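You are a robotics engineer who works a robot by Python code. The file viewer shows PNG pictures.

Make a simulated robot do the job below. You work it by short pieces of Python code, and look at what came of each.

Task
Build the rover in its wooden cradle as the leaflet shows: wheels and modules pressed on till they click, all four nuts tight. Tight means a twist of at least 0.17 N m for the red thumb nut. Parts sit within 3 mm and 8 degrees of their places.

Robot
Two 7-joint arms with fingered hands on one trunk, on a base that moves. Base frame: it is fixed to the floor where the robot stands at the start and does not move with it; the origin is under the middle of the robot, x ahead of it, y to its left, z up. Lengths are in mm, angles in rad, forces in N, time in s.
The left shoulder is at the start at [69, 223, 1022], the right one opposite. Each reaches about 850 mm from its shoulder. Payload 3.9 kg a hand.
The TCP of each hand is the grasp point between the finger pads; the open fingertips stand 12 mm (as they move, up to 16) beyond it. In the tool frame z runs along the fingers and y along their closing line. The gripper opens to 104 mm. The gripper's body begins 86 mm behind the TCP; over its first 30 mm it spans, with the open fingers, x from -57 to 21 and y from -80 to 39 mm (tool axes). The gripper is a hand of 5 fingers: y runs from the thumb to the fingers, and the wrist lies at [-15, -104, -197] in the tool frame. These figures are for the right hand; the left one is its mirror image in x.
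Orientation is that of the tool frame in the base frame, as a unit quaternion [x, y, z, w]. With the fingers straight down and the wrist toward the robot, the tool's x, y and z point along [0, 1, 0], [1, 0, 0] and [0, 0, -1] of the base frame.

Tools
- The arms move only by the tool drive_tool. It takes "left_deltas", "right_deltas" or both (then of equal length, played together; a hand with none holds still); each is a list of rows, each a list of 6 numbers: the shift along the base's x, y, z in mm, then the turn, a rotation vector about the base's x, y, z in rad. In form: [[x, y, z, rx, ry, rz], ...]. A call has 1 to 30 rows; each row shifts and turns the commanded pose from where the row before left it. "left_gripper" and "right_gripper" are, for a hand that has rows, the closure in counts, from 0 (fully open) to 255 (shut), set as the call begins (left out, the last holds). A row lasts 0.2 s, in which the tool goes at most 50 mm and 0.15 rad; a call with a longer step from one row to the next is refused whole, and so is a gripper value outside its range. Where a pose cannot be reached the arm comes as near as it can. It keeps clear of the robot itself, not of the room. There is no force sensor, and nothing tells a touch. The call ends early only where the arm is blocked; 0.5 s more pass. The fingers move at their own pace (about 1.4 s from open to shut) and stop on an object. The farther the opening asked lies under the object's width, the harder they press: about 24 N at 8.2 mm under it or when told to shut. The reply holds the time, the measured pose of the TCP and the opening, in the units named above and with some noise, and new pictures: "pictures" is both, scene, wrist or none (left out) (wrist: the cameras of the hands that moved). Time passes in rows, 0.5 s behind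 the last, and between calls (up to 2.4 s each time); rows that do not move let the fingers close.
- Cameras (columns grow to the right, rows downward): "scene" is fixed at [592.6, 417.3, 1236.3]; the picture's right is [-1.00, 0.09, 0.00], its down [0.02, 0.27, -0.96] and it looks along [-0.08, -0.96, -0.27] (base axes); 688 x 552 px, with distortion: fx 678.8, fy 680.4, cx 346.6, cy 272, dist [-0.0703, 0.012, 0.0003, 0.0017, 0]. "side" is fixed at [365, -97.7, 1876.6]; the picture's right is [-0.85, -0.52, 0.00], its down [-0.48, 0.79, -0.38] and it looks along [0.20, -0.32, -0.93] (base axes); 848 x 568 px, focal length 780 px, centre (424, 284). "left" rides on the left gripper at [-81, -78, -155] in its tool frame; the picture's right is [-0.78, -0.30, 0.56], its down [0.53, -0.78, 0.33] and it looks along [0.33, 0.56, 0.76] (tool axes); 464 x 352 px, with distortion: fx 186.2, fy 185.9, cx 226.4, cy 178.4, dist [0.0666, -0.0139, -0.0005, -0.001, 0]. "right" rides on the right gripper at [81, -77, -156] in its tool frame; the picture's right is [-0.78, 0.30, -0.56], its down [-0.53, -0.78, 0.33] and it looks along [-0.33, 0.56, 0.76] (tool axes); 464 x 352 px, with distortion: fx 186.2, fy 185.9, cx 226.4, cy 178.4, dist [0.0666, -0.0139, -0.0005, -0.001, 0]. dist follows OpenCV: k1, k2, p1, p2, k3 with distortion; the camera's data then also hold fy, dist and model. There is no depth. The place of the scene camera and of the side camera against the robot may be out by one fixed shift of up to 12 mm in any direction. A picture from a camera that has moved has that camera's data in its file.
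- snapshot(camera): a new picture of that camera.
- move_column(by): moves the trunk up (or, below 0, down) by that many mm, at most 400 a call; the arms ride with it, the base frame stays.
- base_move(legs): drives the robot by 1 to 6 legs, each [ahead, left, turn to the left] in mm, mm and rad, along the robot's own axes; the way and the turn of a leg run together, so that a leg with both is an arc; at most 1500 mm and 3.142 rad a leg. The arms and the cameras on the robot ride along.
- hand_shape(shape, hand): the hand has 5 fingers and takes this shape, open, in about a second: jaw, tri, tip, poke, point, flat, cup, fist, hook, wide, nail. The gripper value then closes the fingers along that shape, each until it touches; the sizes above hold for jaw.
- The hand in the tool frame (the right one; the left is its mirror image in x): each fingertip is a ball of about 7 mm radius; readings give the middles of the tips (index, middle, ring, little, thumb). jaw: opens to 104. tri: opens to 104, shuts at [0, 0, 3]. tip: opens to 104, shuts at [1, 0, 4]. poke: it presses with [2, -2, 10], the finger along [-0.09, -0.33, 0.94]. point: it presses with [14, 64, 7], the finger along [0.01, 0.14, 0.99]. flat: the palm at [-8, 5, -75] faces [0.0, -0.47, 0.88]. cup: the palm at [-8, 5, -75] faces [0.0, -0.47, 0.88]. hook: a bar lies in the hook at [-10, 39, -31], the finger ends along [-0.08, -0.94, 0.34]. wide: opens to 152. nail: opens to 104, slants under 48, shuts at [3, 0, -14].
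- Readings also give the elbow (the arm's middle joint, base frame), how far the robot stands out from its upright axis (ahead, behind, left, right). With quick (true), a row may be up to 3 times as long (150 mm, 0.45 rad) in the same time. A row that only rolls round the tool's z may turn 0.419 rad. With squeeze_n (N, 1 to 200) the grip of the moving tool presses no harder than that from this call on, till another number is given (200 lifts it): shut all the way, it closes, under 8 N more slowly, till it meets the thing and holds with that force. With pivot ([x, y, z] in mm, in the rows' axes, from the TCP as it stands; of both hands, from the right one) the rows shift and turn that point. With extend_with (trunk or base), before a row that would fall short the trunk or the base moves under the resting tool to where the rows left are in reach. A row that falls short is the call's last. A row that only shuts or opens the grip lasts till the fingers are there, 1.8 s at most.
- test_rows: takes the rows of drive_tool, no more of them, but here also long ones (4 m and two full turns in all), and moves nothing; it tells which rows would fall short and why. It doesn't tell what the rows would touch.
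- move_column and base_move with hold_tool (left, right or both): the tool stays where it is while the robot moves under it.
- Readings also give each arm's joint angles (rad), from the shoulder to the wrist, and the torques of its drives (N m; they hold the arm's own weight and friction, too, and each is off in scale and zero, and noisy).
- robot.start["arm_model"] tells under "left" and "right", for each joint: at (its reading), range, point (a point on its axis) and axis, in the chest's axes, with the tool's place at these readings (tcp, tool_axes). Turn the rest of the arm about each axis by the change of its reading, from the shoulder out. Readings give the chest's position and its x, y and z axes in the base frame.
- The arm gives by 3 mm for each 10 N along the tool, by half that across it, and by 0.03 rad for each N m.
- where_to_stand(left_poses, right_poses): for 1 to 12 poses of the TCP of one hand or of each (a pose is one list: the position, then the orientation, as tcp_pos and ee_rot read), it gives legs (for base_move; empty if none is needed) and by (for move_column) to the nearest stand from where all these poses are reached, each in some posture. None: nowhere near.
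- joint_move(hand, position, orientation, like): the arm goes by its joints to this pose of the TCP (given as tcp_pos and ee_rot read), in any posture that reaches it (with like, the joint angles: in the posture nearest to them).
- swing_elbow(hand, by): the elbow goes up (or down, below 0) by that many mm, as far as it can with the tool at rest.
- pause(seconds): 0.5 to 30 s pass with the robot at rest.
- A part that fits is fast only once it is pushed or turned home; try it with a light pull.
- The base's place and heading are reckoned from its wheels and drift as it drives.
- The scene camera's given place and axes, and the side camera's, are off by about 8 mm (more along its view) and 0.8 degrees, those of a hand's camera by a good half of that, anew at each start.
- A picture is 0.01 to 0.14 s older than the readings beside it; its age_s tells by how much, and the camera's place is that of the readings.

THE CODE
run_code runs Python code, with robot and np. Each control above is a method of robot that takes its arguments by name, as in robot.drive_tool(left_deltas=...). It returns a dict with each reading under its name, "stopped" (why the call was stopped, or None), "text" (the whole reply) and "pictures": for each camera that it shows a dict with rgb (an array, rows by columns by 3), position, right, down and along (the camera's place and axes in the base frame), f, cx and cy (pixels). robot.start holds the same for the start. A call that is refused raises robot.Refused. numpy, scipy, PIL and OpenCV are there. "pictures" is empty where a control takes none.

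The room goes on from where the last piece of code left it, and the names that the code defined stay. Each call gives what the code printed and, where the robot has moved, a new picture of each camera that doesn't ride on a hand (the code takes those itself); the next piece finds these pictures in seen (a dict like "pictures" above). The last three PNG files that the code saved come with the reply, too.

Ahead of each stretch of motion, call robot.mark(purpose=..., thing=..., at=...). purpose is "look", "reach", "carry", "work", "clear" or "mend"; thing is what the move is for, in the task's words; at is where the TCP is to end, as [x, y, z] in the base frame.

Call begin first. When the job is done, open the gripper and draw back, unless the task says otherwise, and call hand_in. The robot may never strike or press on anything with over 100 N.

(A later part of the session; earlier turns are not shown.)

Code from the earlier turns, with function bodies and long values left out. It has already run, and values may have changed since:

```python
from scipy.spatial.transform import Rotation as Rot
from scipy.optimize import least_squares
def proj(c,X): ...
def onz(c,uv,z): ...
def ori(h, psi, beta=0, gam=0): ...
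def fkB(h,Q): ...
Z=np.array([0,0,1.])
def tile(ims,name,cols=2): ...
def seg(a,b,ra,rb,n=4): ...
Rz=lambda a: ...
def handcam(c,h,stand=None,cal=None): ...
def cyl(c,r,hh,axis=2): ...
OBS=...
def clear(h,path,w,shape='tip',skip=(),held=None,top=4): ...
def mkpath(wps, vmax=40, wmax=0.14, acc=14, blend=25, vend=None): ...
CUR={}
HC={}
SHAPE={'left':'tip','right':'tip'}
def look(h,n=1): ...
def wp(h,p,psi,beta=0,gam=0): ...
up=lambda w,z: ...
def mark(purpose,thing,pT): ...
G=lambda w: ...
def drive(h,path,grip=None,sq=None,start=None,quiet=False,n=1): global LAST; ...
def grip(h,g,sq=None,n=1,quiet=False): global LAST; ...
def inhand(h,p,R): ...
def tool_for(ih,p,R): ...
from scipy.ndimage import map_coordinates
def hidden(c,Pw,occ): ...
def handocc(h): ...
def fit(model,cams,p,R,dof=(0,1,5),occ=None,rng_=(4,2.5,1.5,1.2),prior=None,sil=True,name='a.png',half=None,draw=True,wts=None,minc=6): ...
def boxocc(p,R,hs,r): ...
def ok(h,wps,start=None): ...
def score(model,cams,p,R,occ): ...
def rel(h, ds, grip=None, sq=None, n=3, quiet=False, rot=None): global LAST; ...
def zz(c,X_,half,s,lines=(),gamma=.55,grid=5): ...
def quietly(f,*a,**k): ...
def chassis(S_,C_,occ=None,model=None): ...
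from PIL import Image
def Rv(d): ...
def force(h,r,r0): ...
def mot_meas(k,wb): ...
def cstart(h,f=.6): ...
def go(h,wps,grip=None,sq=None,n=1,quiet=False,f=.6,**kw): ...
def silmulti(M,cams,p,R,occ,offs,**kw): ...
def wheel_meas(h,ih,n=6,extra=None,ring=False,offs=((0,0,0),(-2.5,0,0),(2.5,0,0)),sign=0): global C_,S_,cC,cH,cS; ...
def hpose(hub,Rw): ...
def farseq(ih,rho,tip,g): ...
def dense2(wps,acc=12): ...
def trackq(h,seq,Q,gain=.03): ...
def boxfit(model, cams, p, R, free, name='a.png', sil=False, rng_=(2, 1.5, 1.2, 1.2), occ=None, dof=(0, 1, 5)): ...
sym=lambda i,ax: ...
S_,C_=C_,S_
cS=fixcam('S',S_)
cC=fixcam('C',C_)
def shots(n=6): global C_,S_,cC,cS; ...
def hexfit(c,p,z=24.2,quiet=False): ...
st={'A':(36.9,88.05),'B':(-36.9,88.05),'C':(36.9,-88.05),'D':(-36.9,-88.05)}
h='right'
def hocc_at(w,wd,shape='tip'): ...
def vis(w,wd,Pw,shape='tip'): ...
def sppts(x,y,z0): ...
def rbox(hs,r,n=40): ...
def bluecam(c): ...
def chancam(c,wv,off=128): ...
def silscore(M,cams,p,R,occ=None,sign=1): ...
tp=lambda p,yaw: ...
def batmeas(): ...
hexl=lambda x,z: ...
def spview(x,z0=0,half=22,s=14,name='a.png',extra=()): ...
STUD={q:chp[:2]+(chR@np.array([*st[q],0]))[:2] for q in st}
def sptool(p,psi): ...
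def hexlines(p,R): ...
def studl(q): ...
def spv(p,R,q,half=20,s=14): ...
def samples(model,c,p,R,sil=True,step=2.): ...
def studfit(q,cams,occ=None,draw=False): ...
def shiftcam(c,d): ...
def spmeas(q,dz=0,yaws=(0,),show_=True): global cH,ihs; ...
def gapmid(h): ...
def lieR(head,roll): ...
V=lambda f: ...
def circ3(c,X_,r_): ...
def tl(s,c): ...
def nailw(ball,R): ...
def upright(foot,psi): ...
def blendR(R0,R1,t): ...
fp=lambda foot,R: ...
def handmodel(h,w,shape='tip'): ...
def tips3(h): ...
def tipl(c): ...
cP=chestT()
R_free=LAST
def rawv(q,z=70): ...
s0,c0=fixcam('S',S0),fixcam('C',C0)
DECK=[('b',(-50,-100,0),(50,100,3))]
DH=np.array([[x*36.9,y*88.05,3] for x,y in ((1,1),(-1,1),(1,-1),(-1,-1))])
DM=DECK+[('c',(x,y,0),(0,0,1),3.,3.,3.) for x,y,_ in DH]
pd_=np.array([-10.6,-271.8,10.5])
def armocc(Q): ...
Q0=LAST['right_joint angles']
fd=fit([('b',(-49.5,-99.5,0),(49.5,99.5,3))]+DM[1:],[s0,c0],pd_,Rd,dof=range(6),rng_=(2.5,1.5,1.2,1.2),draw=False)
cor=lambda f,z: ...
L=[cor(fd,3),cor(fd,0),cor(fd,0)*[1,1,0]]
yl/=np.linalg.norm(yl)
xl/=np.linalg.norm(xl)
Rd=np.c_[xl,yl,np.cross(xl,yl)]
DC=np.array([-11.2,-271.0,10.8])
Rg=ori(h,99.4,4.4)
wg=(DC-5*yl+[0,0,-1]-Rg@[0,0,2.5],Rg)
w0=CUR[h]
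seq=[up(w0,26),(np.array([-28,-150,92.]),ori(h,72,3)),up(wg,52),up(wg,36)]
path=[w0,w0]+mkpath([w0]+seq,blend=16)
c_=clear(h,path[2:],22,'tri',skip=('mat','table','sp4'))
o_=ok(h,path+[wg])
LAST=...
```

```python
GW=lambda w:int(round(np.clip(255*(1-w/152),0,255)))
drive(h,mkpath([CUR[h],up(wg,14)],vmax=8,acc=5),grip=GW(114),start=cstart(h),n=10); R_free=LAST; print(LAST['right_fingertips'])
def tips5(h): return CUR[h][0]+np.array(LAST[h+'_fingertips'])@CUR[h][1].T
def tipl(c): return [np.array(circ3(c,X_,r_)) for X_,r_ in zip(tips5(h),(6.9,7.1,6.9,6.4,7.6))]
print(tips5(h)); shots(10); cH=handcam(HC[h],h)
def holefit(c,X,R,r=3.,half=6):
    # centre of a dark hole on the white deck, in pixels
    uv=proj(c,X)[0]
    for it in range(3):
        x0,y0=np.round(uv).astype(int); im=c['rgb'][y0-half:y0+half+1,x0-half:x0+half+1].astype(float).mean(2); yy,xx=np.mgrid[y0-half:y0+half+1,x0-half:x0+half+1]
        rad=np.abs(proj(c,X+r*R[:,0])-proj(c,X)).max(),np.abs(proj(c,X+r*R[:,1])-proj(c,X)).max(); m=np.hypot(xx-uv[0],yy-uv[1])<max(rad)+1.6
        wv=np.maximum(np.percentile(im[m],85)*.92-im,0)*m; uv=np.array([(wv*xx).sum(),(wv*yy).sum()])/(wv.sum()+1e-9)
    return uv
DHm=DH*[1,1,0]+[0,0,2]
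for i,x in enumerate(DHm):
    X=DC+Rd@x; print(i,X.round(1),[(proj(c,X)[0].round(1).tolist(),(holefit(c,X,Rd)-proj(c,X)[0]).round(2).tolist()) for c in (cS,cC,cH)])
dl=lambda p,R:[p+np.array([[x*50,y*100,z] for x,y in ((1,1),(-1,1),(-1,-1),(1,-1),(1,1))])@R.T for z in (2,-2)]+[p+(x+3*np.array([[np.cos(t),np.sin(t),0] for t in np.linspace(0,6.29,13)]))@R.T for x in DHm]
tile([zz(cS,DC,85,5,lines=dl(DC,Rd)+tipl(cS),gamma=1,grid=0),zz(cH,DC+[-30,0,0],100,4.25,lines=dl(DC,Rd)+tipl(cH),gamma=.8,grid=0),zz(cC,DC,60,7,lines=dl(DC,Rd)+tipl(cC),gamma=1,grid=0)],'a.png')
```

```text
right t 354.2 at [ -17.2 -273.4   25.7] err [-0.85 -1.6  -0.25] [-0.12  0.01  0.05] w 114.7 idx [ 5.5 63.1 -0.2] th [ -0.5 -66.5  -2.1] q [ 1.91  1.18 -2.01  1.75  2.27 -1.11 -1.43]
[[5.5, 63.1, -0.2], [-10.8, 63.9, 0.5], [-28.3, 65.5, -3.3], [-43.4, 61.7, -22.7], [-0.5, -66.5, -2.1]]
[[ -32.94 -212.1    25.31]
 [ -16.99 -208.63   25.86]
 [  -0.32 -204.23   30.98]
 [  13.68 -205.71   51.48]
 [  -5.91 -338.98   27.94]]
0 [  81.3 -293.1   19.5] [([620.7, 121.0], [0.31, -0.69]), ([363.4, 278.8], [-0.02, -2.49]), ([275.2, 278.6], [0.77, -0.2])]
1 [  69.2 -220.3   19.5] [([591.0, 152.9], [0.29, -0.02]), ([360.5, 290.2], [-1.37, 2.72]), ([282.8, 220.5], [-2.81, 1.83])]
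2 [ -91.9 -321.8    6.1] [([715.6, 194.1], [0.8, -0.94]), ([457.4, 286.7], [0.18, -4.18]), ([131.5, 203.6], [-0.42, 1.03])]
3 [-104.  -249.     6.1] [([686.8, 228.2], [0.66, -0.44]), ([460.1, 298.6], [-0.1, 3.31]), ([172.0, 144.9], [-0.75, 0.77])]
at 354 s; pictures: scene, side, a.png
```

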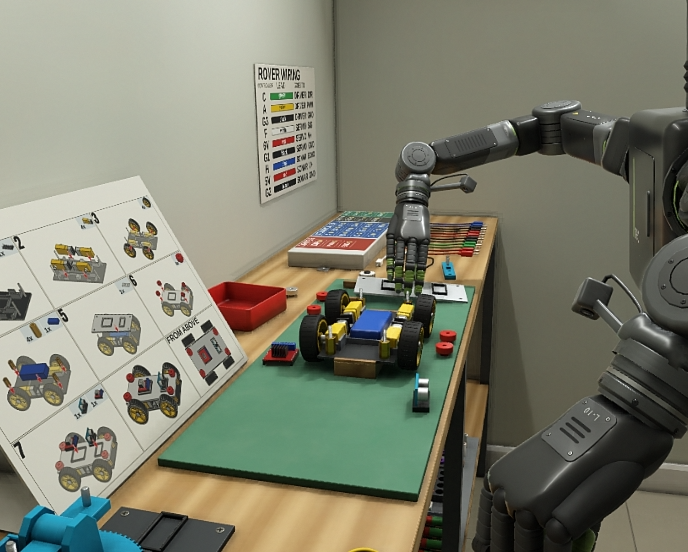

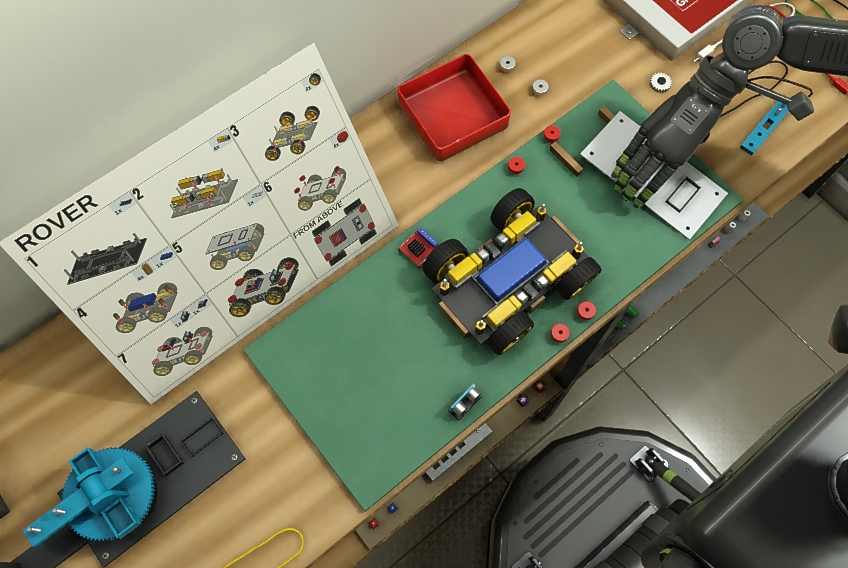

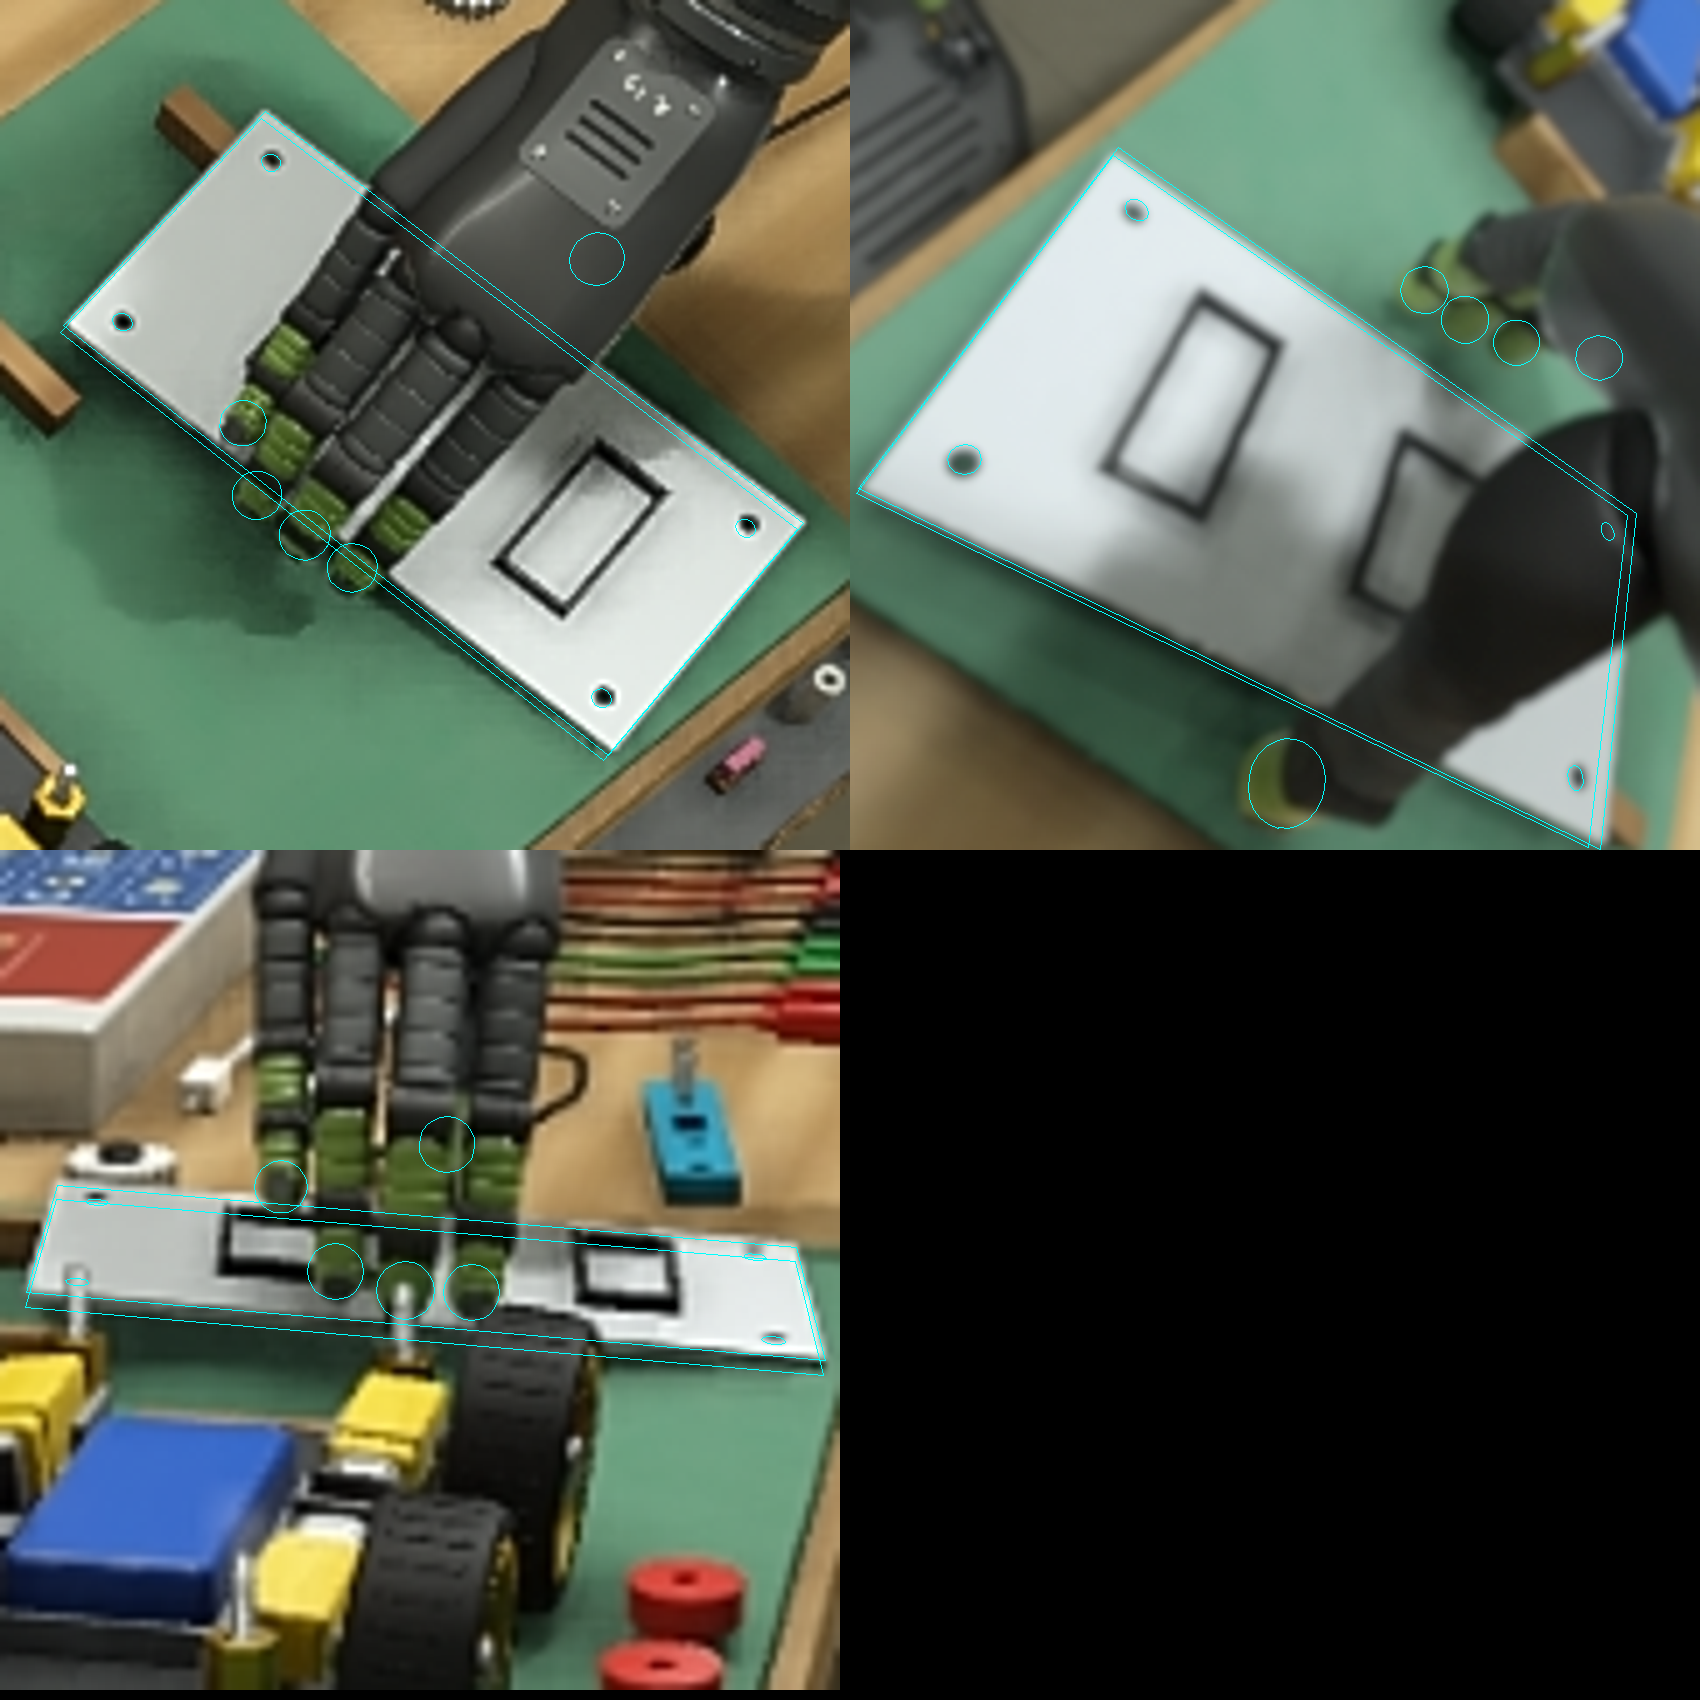

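```python
rel(h,[(0,1.3,-6,.8,.13,0),(0,0,-5.4),(0,0,-3)],n=4); print(tips5(h),force(h,LAST,R_free))
grip(h,GW(90),sq=14,n=8); print(LAST['right_fingertips'],tips5(h),force(h,LAST,R_free))
shots(8); cH=handcam(HC[h],h)
DC=np.array([-11.2,-271.9,10.8])
print((tips5(h)-DC)@Rd)
tile([zz(cS,DC,85,5,lines=dl(DC,Rd)+tipl(cS),gamma=1,grid=0),zz(cH,DC+[-30,0,0],100,4.25,lines=dl(DC,Rd)+tipl(cH),gamma=.8,grid=0),zz(cC,DC,30,14,lines=dl(DC,Rd)+tipl(cC),gamma=.8,grid=0),zz(cH,tips5(h)[4],30,14,gamma=.6)],'a.png')
```

```text
right t 355.3 at [ -16.9 -271.3   11.3] err [-0.6  -0.78 -0.22] [-0.26  0.18  0.12] w 113.4 idx [ 5.5 63.1 -0.2] th [  0.3 -64.8  -1.1] q [ 1.87  1.18 -2.    1.74  2.28 -1.08 -1.46]
[[ -32.77 -210.01   11.73]
 [ -16.82 -206.52   12.23]
 [  -0.14 -202.15   17.31]
 [  14.4  -205.38   35.51]
 [  -6.56 -335.3    11.71]] (array([-0.3, -0.6,  0.5]), array([-0.1 ,  0.13,  0.25,  0.31, -0.06,  0.02,  0.03]))
right t 356.7 at [ -16.2 -271.8   12. ] err [ 0.12 -1.29  0.53] [-0.33  0.    0.  ] w 91.2 idx [ 5.4 51.6  4.4] th [ -0.9 -57.    1.9] q [ 1.87  1.18 -2.    1.74  2.27 -1.08 -1.46]
[[5.4, 51.6, 4.4], [-10.3, 52.6, 3.7], [-27.9, 52.9, 0.4], [-42.7, 46.6, -13.9], [-0.9, -57.0, 1.9]] [[ -29.61 -221.72    7.68]
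 [ -14.38 -218.2     9.58]
 [   2.64 -215.11   14.21]
 [  17.19 -219.22   29.53]
 [  -5.85 -327.88    9.73]] (array([ 0.2,  0.6, -1.9]), array([-0.31, -0.1 ,  0.41, -0.12, -0.02, -0.04,  0.01]))
[[-52.52 -10.18  -2.35]
 [-53.5    5.52  -1.64]
 [-53.76  23.12   1.66]
 [-47.34  37.92  15.9 ]
 [ 56.11  -3.93  -0.78]]
at 357 s; pictures: scene, side, a.png
```

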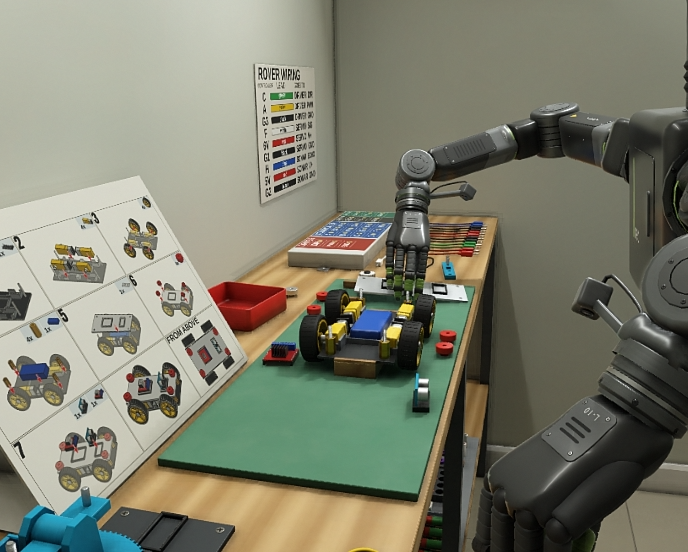

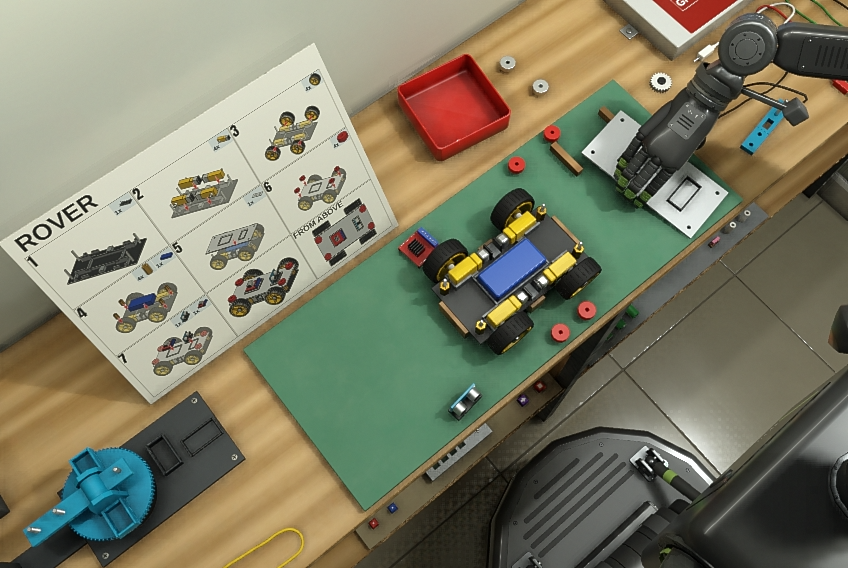

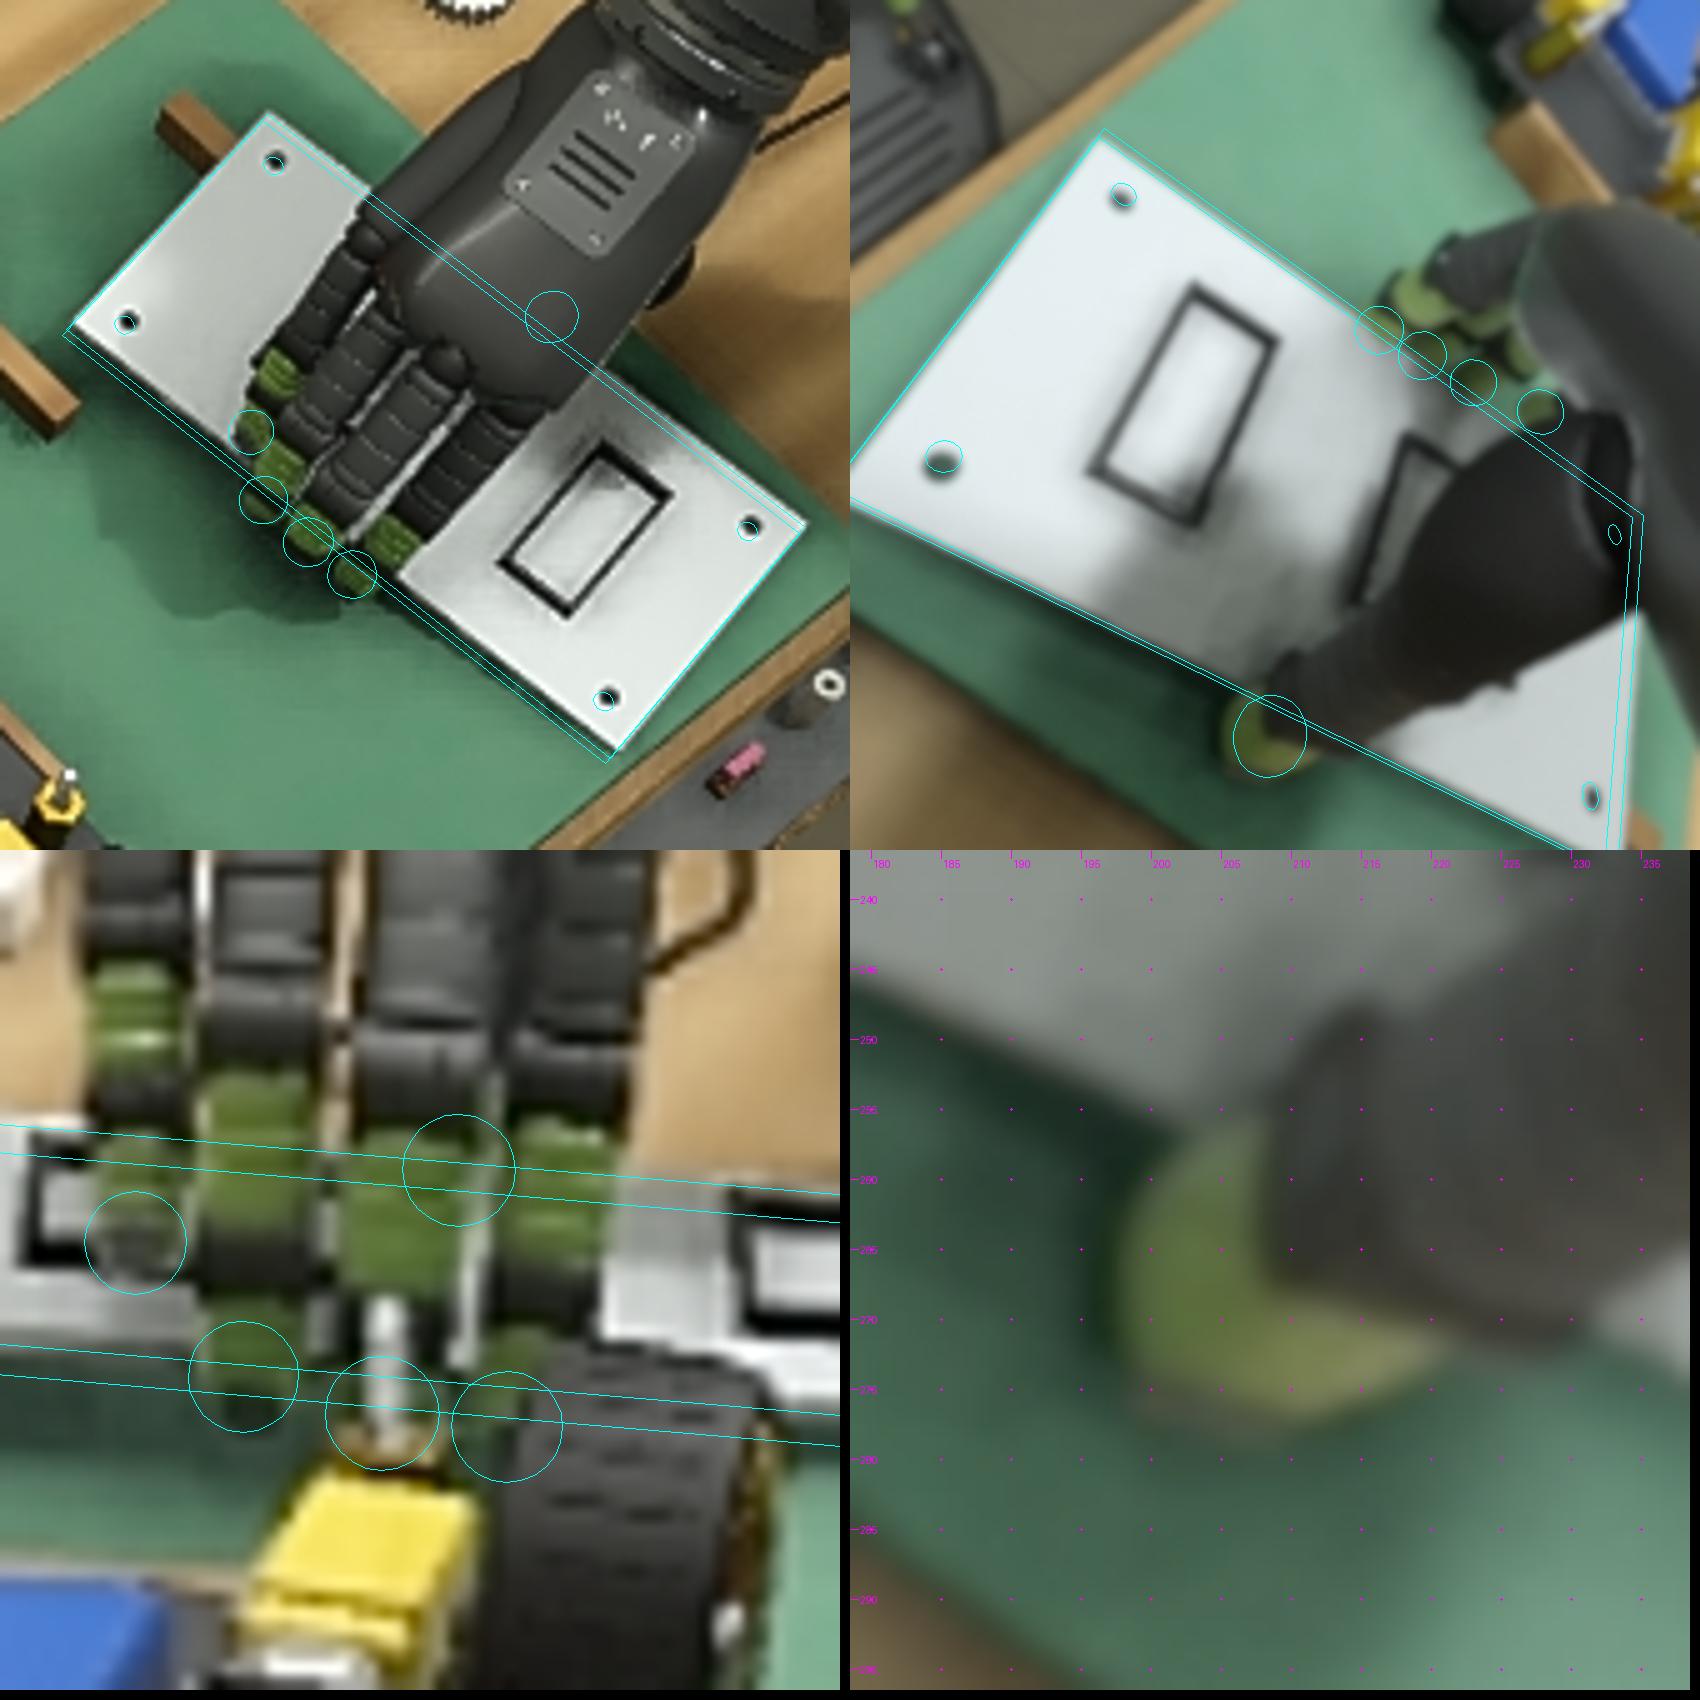

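```python
ihd=inhand(h,DC+[0.2,-1,0],Rd)
mark('carry','deck',(0,-5,52))
rel(h,[(0,0,5),(0,0,11),(0,0,9)],n=10); print(LAST['right_fingertips'])
def deckmeas(useH=True,holes=(0,1,2,3),draw=True,prior=(2,2,2,1.5,1.5,1.5)):
    global cH
    shots(10); cH=handcam(HC[h],h); p,R=CUR[h][0]+CUR[h][1]@ihd[0],CUR[h][1]@ihd[1]; print('pred',p.round(2),np.degrees(Rot.from_matrix(R).as_rotvec()).round(2))
    o=handocc(h); obs=[]
    for i in holes:
        X=p+R@DHm[i]
        if not hidden(cS,X[None],o)[0]: obs.append((cS,DHm[i],holefit(cS,X,R)))
    M=[('b',(-49,-99,2),(49,99,2.01))]
    D=[]
    for c in (cC,):
        pts,tan=samples([('b',(-49,-99,1.99),(49,99,2.0))],c,p,R,True,4.); k=(pts[:,2]>1.995)|True; D.append((c,pts,tan))
    return p,R,obs
p,R,obs=deckmeas(); print([(o_[2]-proj(cS,p+R@o_[1])[0]).round(2) for o_ in obs])
print([(holefit(cH,p+R@x,R)-proj(cH,p+R@x)[0]).round(2) for x in DHm[[0,2,3]]])
dl=lambda p,R:[p+np.array([[x*49,y*99,z] for x,y in ((1,1),(-1,1),(-1,-1),(1,-1),(1,1))])@R.T for z in (2,-2)]+[p+(x+3*np.array([[np.cos(t),np.sin(t),0] for t in np.linspace(0,6.29,13)]))@R.T for x in DHm]
tile([zz(cS,p,85,5,lines=dl(p,R),gamma=1,grid=0),zz(cH,p+[-30,0,0],100,4.25,lines=dl(p,R),gamma=.8,grid=0),zz(cC,p+[60,0,0],30,14,lines=dl(p,R),gamma=1,grid=0),zz(cC,p-[60,0,0],30,14,lines=dl(p,R),gamma=1,grid=0)],'a.png')
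```

```text
right t 357.8 at [ -16.3 -270.3   36.4] err [ 0.    0.23 -0.1 ] [-0.25  0.04 -0.01] w 92.4 idx [ 5.4 51.6  4.4] th [ -0.2 -58.4   2.1] q [ 1.92  1.18 -2.    1.75  2.29 -1.12 -1.42]
[[5.4, 51.6, 4.4], [-10.3, 52.6, 3.7], [-28.4, 52.3, -0.1], [-42.7, 46.6, -13.9], [-0.2, -58.4, 2.1]]
pred [ -11.11 -271.38   35.17] [  3.65  -2.98 -80.58]
[array([0.86, 0.74]), array([1.08, 0.11]), array([ 1.55, -0.54]), array([ 1.81, -0.97])]
[array([-2.28,  0.53]), array([-0.47,  0.91]), array([ 0.49, -0.23])]
at 358 s; pictures: scene, side, a.png
```

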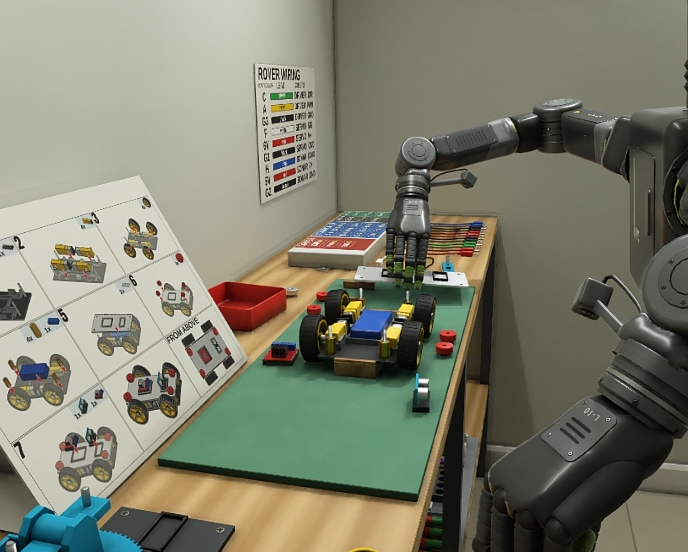

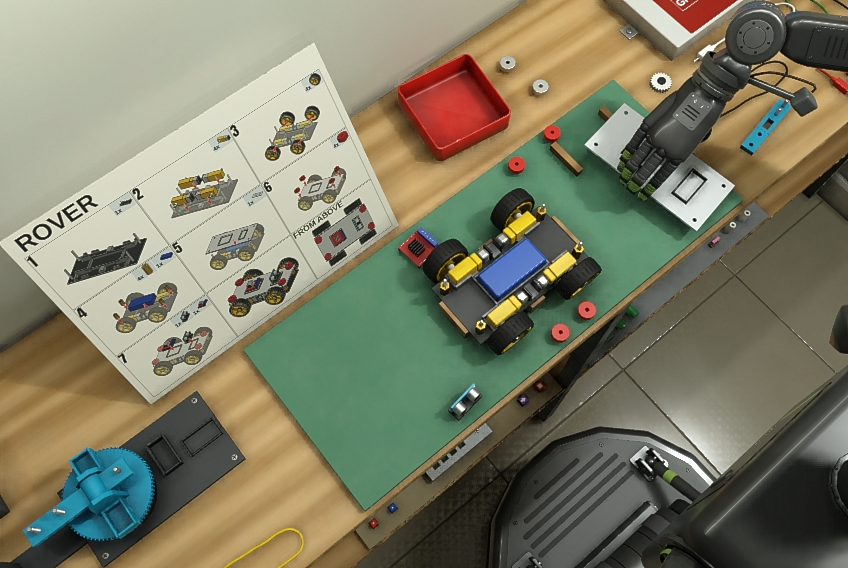

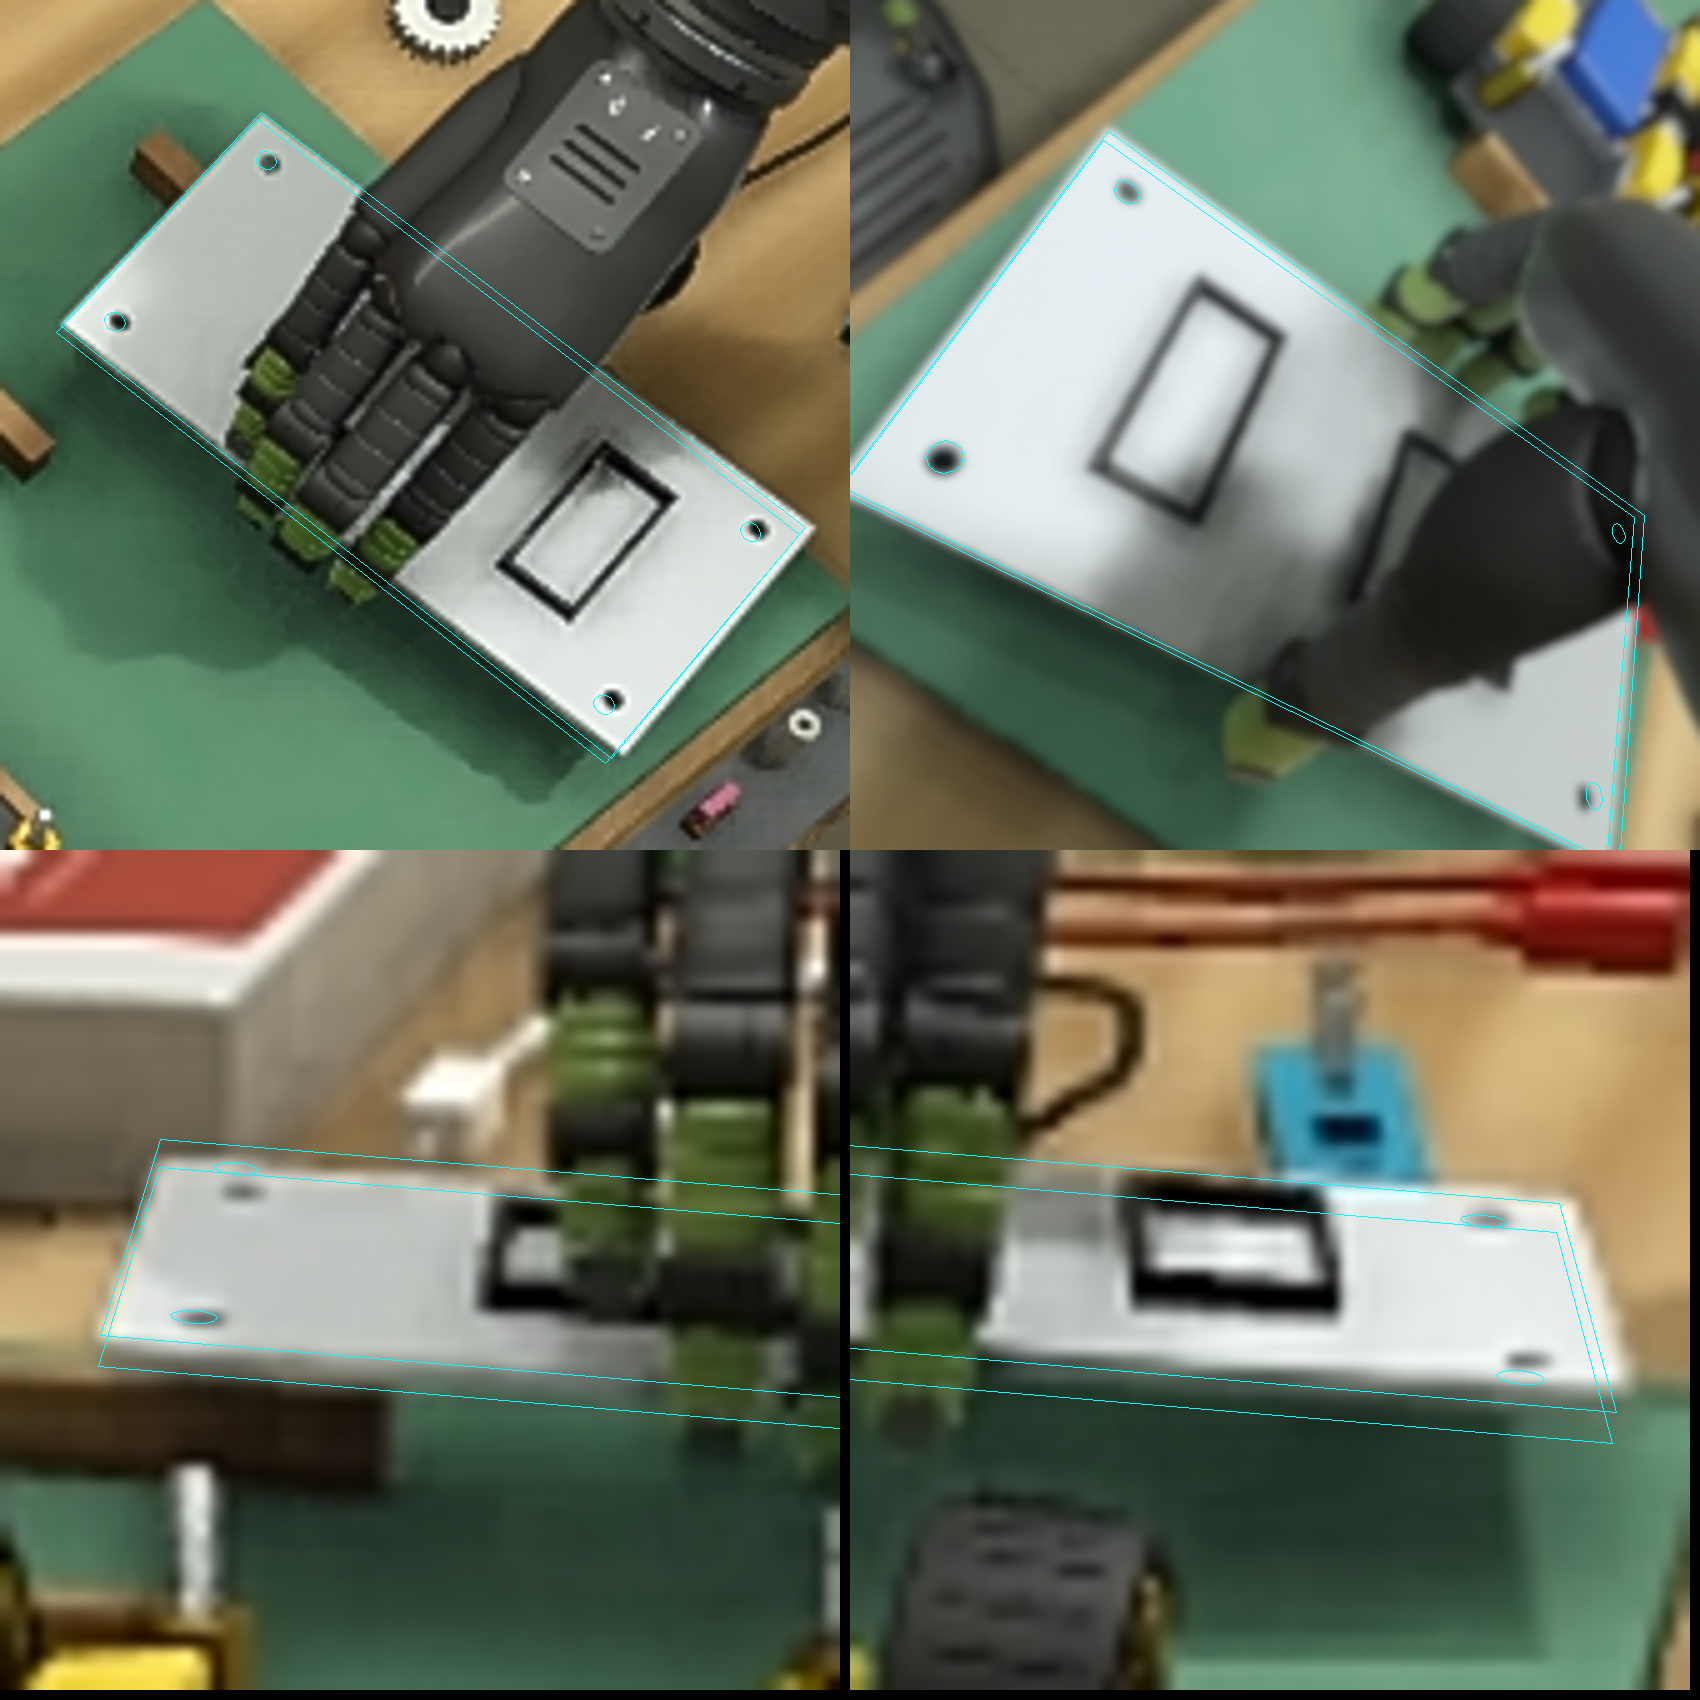

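```python
def holefit(c,X,R,r=2.8,sr=3.):
    uv0=proj(c,X)[0]; t=np.linspace(0,2*np.pi,16,endpoint=False); im=c['rgb'].astype(float).mean(2)
    ring=lambda rr:proj(c,X+rr*(np.outer(np.cos(t),R[:,0])+np.outer(np.sin(t),R[:,1])))-uv0
    inn=np.vstack([ring(r*.3),ring(r*.65)]); e=ring(r); out=e+1.1*e/np.linalg.norm(e,axis=1)[:,None]
    g=np.arange(-sr,sr+.01,.1); GX,GY=np.meshgrid(g,g); Cn=uv0+np.c_[GX.ravel(),GY.ravel()]
    smp=lambda o_:map_coordinates(im,[(Cn[:,None,1]+o_[None,:,1]),(Cn[:,None,0]+o_[None,:,0])],order=3,mode='nearest')
    So=smp(out); sc=np.sort(So,axis=1)[:,:10].mean(1)*.5+So.mean(1)*.5-smp(inn).mean(1); k=sc>sc.max()-.08*abs(sc.max()); k&=np.linalg.norm(Cn-Cn[sc.argmax()],axis=1)<1
    return Cn[k].mean(0),sc.max()
def deckfit(p,R,cams,occ=None,prior=(3,3,3,2,2,2),sr=3.,minsc=18,skip=()):
    obs=[]
    for ci,c in enumerate(cams):
        for i,x in enumerate(DHm):
            X=p+R@x
            if (ci,i) in skip or (occ is not None and hidden(c,X[None],occ)[0]): continue
            uv,s=holefit(c,X,R,sr=sr)
            if s>minsc: obs.append((ci,i,uv,s))
    upd=lambda x:(p+x[:3],Rot.from_rotvec(np.radians(x[3:])).as_matrix()@R)
    def res(x):
        pp,RR=upd(x); return np.concatenate([(proj(cams[ci],pp+RR@DHm[i])[0]-uv)/.2 for ci,i,uv,s in obs]+[x/np.array(prior)])
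    s_=least_squares(res,np.zeros(6),loss='soft_l1'); pp,RR=upd(s_.x)
    print('deck',pp.round(2),'d',s_.x.round(2),[(ci,i,(proj(cams[ci],pp+RR@DHm[i])[0]-uv).round(1).tolist(),int(s)) for ci,i,uv,s in obs]); return pp,RR
fd=deckfit(p,R,[cS,cC],handocc(h)); ihd=inhand(h,*fd); print(ihd[0],(tips5(h)-fd[0])@fd[1])
chp,chR=chassis(S_,C_,handocc(h)); 
for q in st: studfit(q,[cS,cC])
```

```text
deck [ -11.79 -273.53   34.33] d [-0.67 -2.15 -0.84  1.24  1.26  0.05] [(0, 0, [-0.1, 0.0], 122), (0, 1, [0.2, -0.1], 186), (0, 2, [-0.2, 0.1], 202), (0, 3, [0.1, -0.1], 222), (1, 0, [0.0, -0.2], 76), (1, 1, [-0.1, 0.3], 93), (1, 2, [0.0, -0.0], 83), (1, 3, [0.1, -0.0], 102)]
[-3.77 -3.93  2.33] [[-55.48  -9.15  -3.14]
 [-56.51   6.53  -2.17]
 [-56.28  24.56   1.96]
 [-50.82  38.61  16.1 ]
 [ 54.46  -3.55   1.06]]
chassis [-0.41  0.42  0.  ] 0.25 base [-0.27 -0.03  0.  ]
fit [36.   89.46  0.  ] shift [0.26 0.86 0.  ] rot [0. 0. 0.] n [39, 34] med 0.6
fit [-38.61  89.82   0.  ] shift [-0.55  1.63  0.  ] rot [0. 0. 0.] n [38, 33] med 0.71
fit [ 37.02 -87.18   0.  ] shift [0.3  0.31 0.  ] rot [0. 0. 0.] n [40, 40] med 0.83
fit [-37.52 -87.08   0.  ] shift [-0.44  0.83  0.  ] rot [0. 0. 0.] n [38, 38] med 0.47
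at 358 s; pictures: none, as the robot has not moved
```

```python
def studtip(c,q):
    uv=proj(c,[*STUD[q],64.2])[0]; im=c['rgb'].astype(float).min(2)
    for it in range(3):
        x0,y0=np.round(uv).astype(int); yy,xx=np.mgrid[y0-4:y0+5,x0-4:x0+5]; a=im[y0-4:y0+5,x0-4:x0+5]; m=np.hypot(xx-uv[0],yy-uv[1])<2.3
        wv=np.maximum(a-(.55*a[m].max()+.45*np.median(a)),0)*m; uv=np.array([(wv*xx).sum(),(wv*yy).sum()])/wv.sum()
    return onz(c,uv,64.2)[:2]
TIP={q:studtip(cS,q) for q in st}; print(TIP,STUD)
def rigid(P0,P1):
    a,b=P0.mean(0),P1.mean(0); A,B=P0-a,P1-b; th=np.arctan2((A[:,0]*B[:,1]-A[:,1]*B[:,0]).sum(),(A*B).sum()); return b,np.degrees(th),(B-A@Rz(th)[:2,:2].T).round(2)
tc,ty,e=rigid(DHm[:,:2],np.array([TIP[q] for q in 'ABCD'])); print(tc,ty,e)
tile([zz(cS,np.array([*TIP[q],64.2]),8,24,gamma=1,lines=[np.c_[TIP[q][0]+2*np.cos(np.linspace(0,6.29,13)),TIP[q][1]+2*np.sin(np.linspace(0,6.29,13)),np.full(13,64.2)]]) for q in st],'a.png',cols=4)
dk=lambda p,yaw:tool_for(ihd,p,Rz(np.radians(yaw)))
w0=CUR[h]
seq=[dk((-10,-262,80),-76),dk((-6,-150,96),-42),dk((-1,-25,94),-4),dk((*tc,92),ty),dk((*tc,70),ty)]
path=mkpath([w0]+seq,vmax=34,wmax=.12,acc=11,blend=18)
g=np.array([[x,y,0] for x in np.linspace(-46.5,46.5,14) for y in np.linspace(-96.5,96.5,28)]); held=np.c_[ihd[0]+g@ihd[1].T,np.full(len(g),2.5)]
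print(len(path),ok(h,path+[dk((*tc,51),ty)]),clear(h,path[:-1],98,'jaw',skip=('deck','deckf'),held=held,top=5),clear(h,[dk((*tc,51),ty)],98,'jaw',skip=('deck','deckf'),top=6))
Qs,m=trackq(h,[w0]+seq+[dk((*tc,51),ty)],LAST['right_joint angles']); print(m.min(0).round(2),Qs[-1].round(2))
```

```text
{'A': array([36.54, 88.53]), 'B': array([-37.77,  88.06]), 'C': array([ 36.91, -87.55]), 'D': array([-37.08, -87.87])} {'A': array([35.74, 88.61]), 'B': array([-38.06,  88.19]), 'C': array([ 36.72, -87.49]), 'D': array([-37.08, -87.9 ])}
[-0.35  0.29] 0.19187111277578173 [[ 0.29  0.07]
 [-0.23 -0.15]
 [ 0.06  0.08]
 [-0.12  0.01]]
17 True [(8.0, 'Wnr', 'held', 15), (8.1, 'Wnl', 'held', 15), (8.7, 'Wfl', 'held', 15), (9.1, 'Wfr', 'held', 15), (9.2, 'studA', 'held', 15)] [(-1.0, 'Mfr', 'tip', 0), (0.9, 'Wnl', 'tip', 0), (4.0, 'Mfl', 'tip', 0), (4.2, 'Mnl', 'tip', 0), (4.5, 'Mnr', 'tip', 0), (10.6, 'chassis', 'tip', 0)]
[1.05 0.52 0.58 0.78 0.46 0.22 0.84] [ 1.8   0.12 -1.85  1.15  2.35 -1.73 -2.16]
at 358 s; pictures: scene, side, a.png
```

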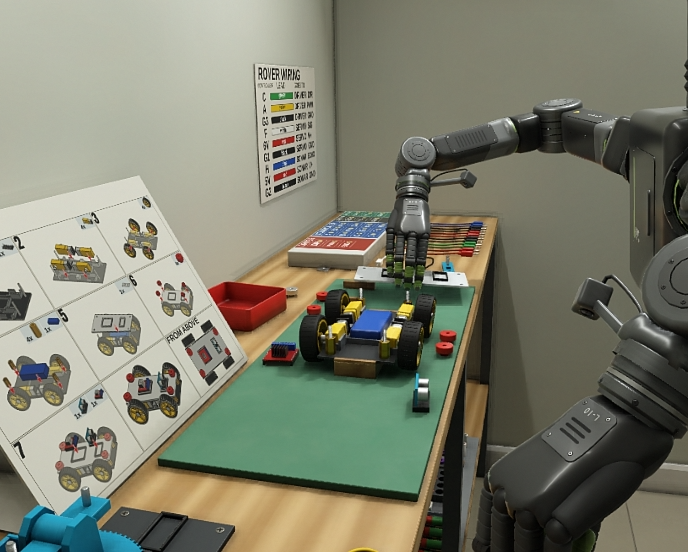

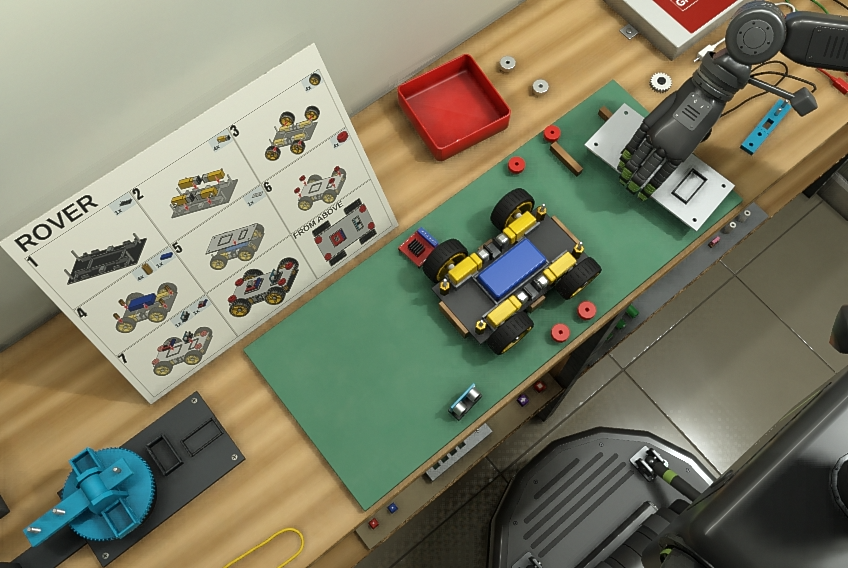

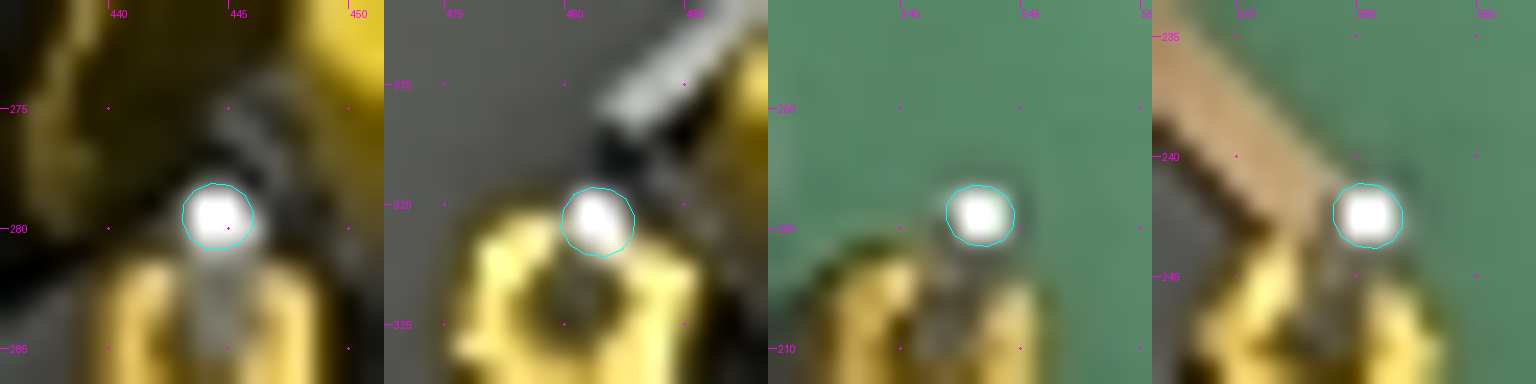

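```python
mark('carry','deck',dk((*tc,51),ty)[0])
drive(h,path,start=cstart(h),n=8); R_free=LAST; print(LAST['right_fingertips'])
def dmeas(sr=3.,skip=()):
    global cH
    shots(10); cH=handcam(HC[h],h); p,R=CUR[h][0]+CUR[h][1]@ihd[0],CUR[h][1]@ihd[1]; print('pred',p.round(2))
    f=deckfit(p,R,[cS,cC],handocc(h),sr=sr,skip=skip); print('rot',np.degrees(Rot.from_matrix(f[1]).as_rotvec()).round(2),'holes-studs',[((f[0]+f[1]@(x*[1,1,-1]))-[*TIP[q],64.2]).round(1).tolist() for q,x in zip('ABCD',DHm)])
    tile([zz(cS,f[0],90,4.6,lines=dl(*f),gamma=1,grid=0),zz(cC,f[0],46,9,lines=dl(*f),gamma=1,grid=0)]+[Image.fromarray(np.hstack([np.array(zz(cS,f[0]+f[1]@x,9,23,gamma=1)) for x in DHm[i:i+2]])) for i in (0,2)],'a.png'); return f
fd=dmeas()
```

```text
right t 362.3 at [-4.3 -2.9 72. ] err [ 0.03  0.68 -0.16] [0.1  0.3  0.06] w 89.3 idx [ 5.4 51.6  4.4] th [  0.2 -53.1   2.8] q [ 1.8   0.13 -1.81  1.15  2.34 -1.77 -2.13]
[[5.4, 51.6, 4.4], [-10.3, 52.6, 3.7], [-28.4, 52.3, -0.1], [-43.5, 52.2, -16.6], [0.2, -53.1, 2.8]]
pred [-0.33  0.98 69.83]
deck [-3.4  -0.66 69.97] d [-3.06 -1.63  0.14 -0.09  7.16 -0.1 ] [(0, 0, [-0.6, -0.3], 30), (0, 1, [0.1, 0.0], 28), (1, 0, [0.3, 0.0], 26)]
rot [0.03 7.46 0.14] holes-studs [[-3.8, -1.0, -0.9], [-2.7, -0.8, 8.6], [-3.8, -1.1, -1.1], [-3.0, -0.9, 8.5]]
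at 362 s; pictures: scene, side, a.png
```

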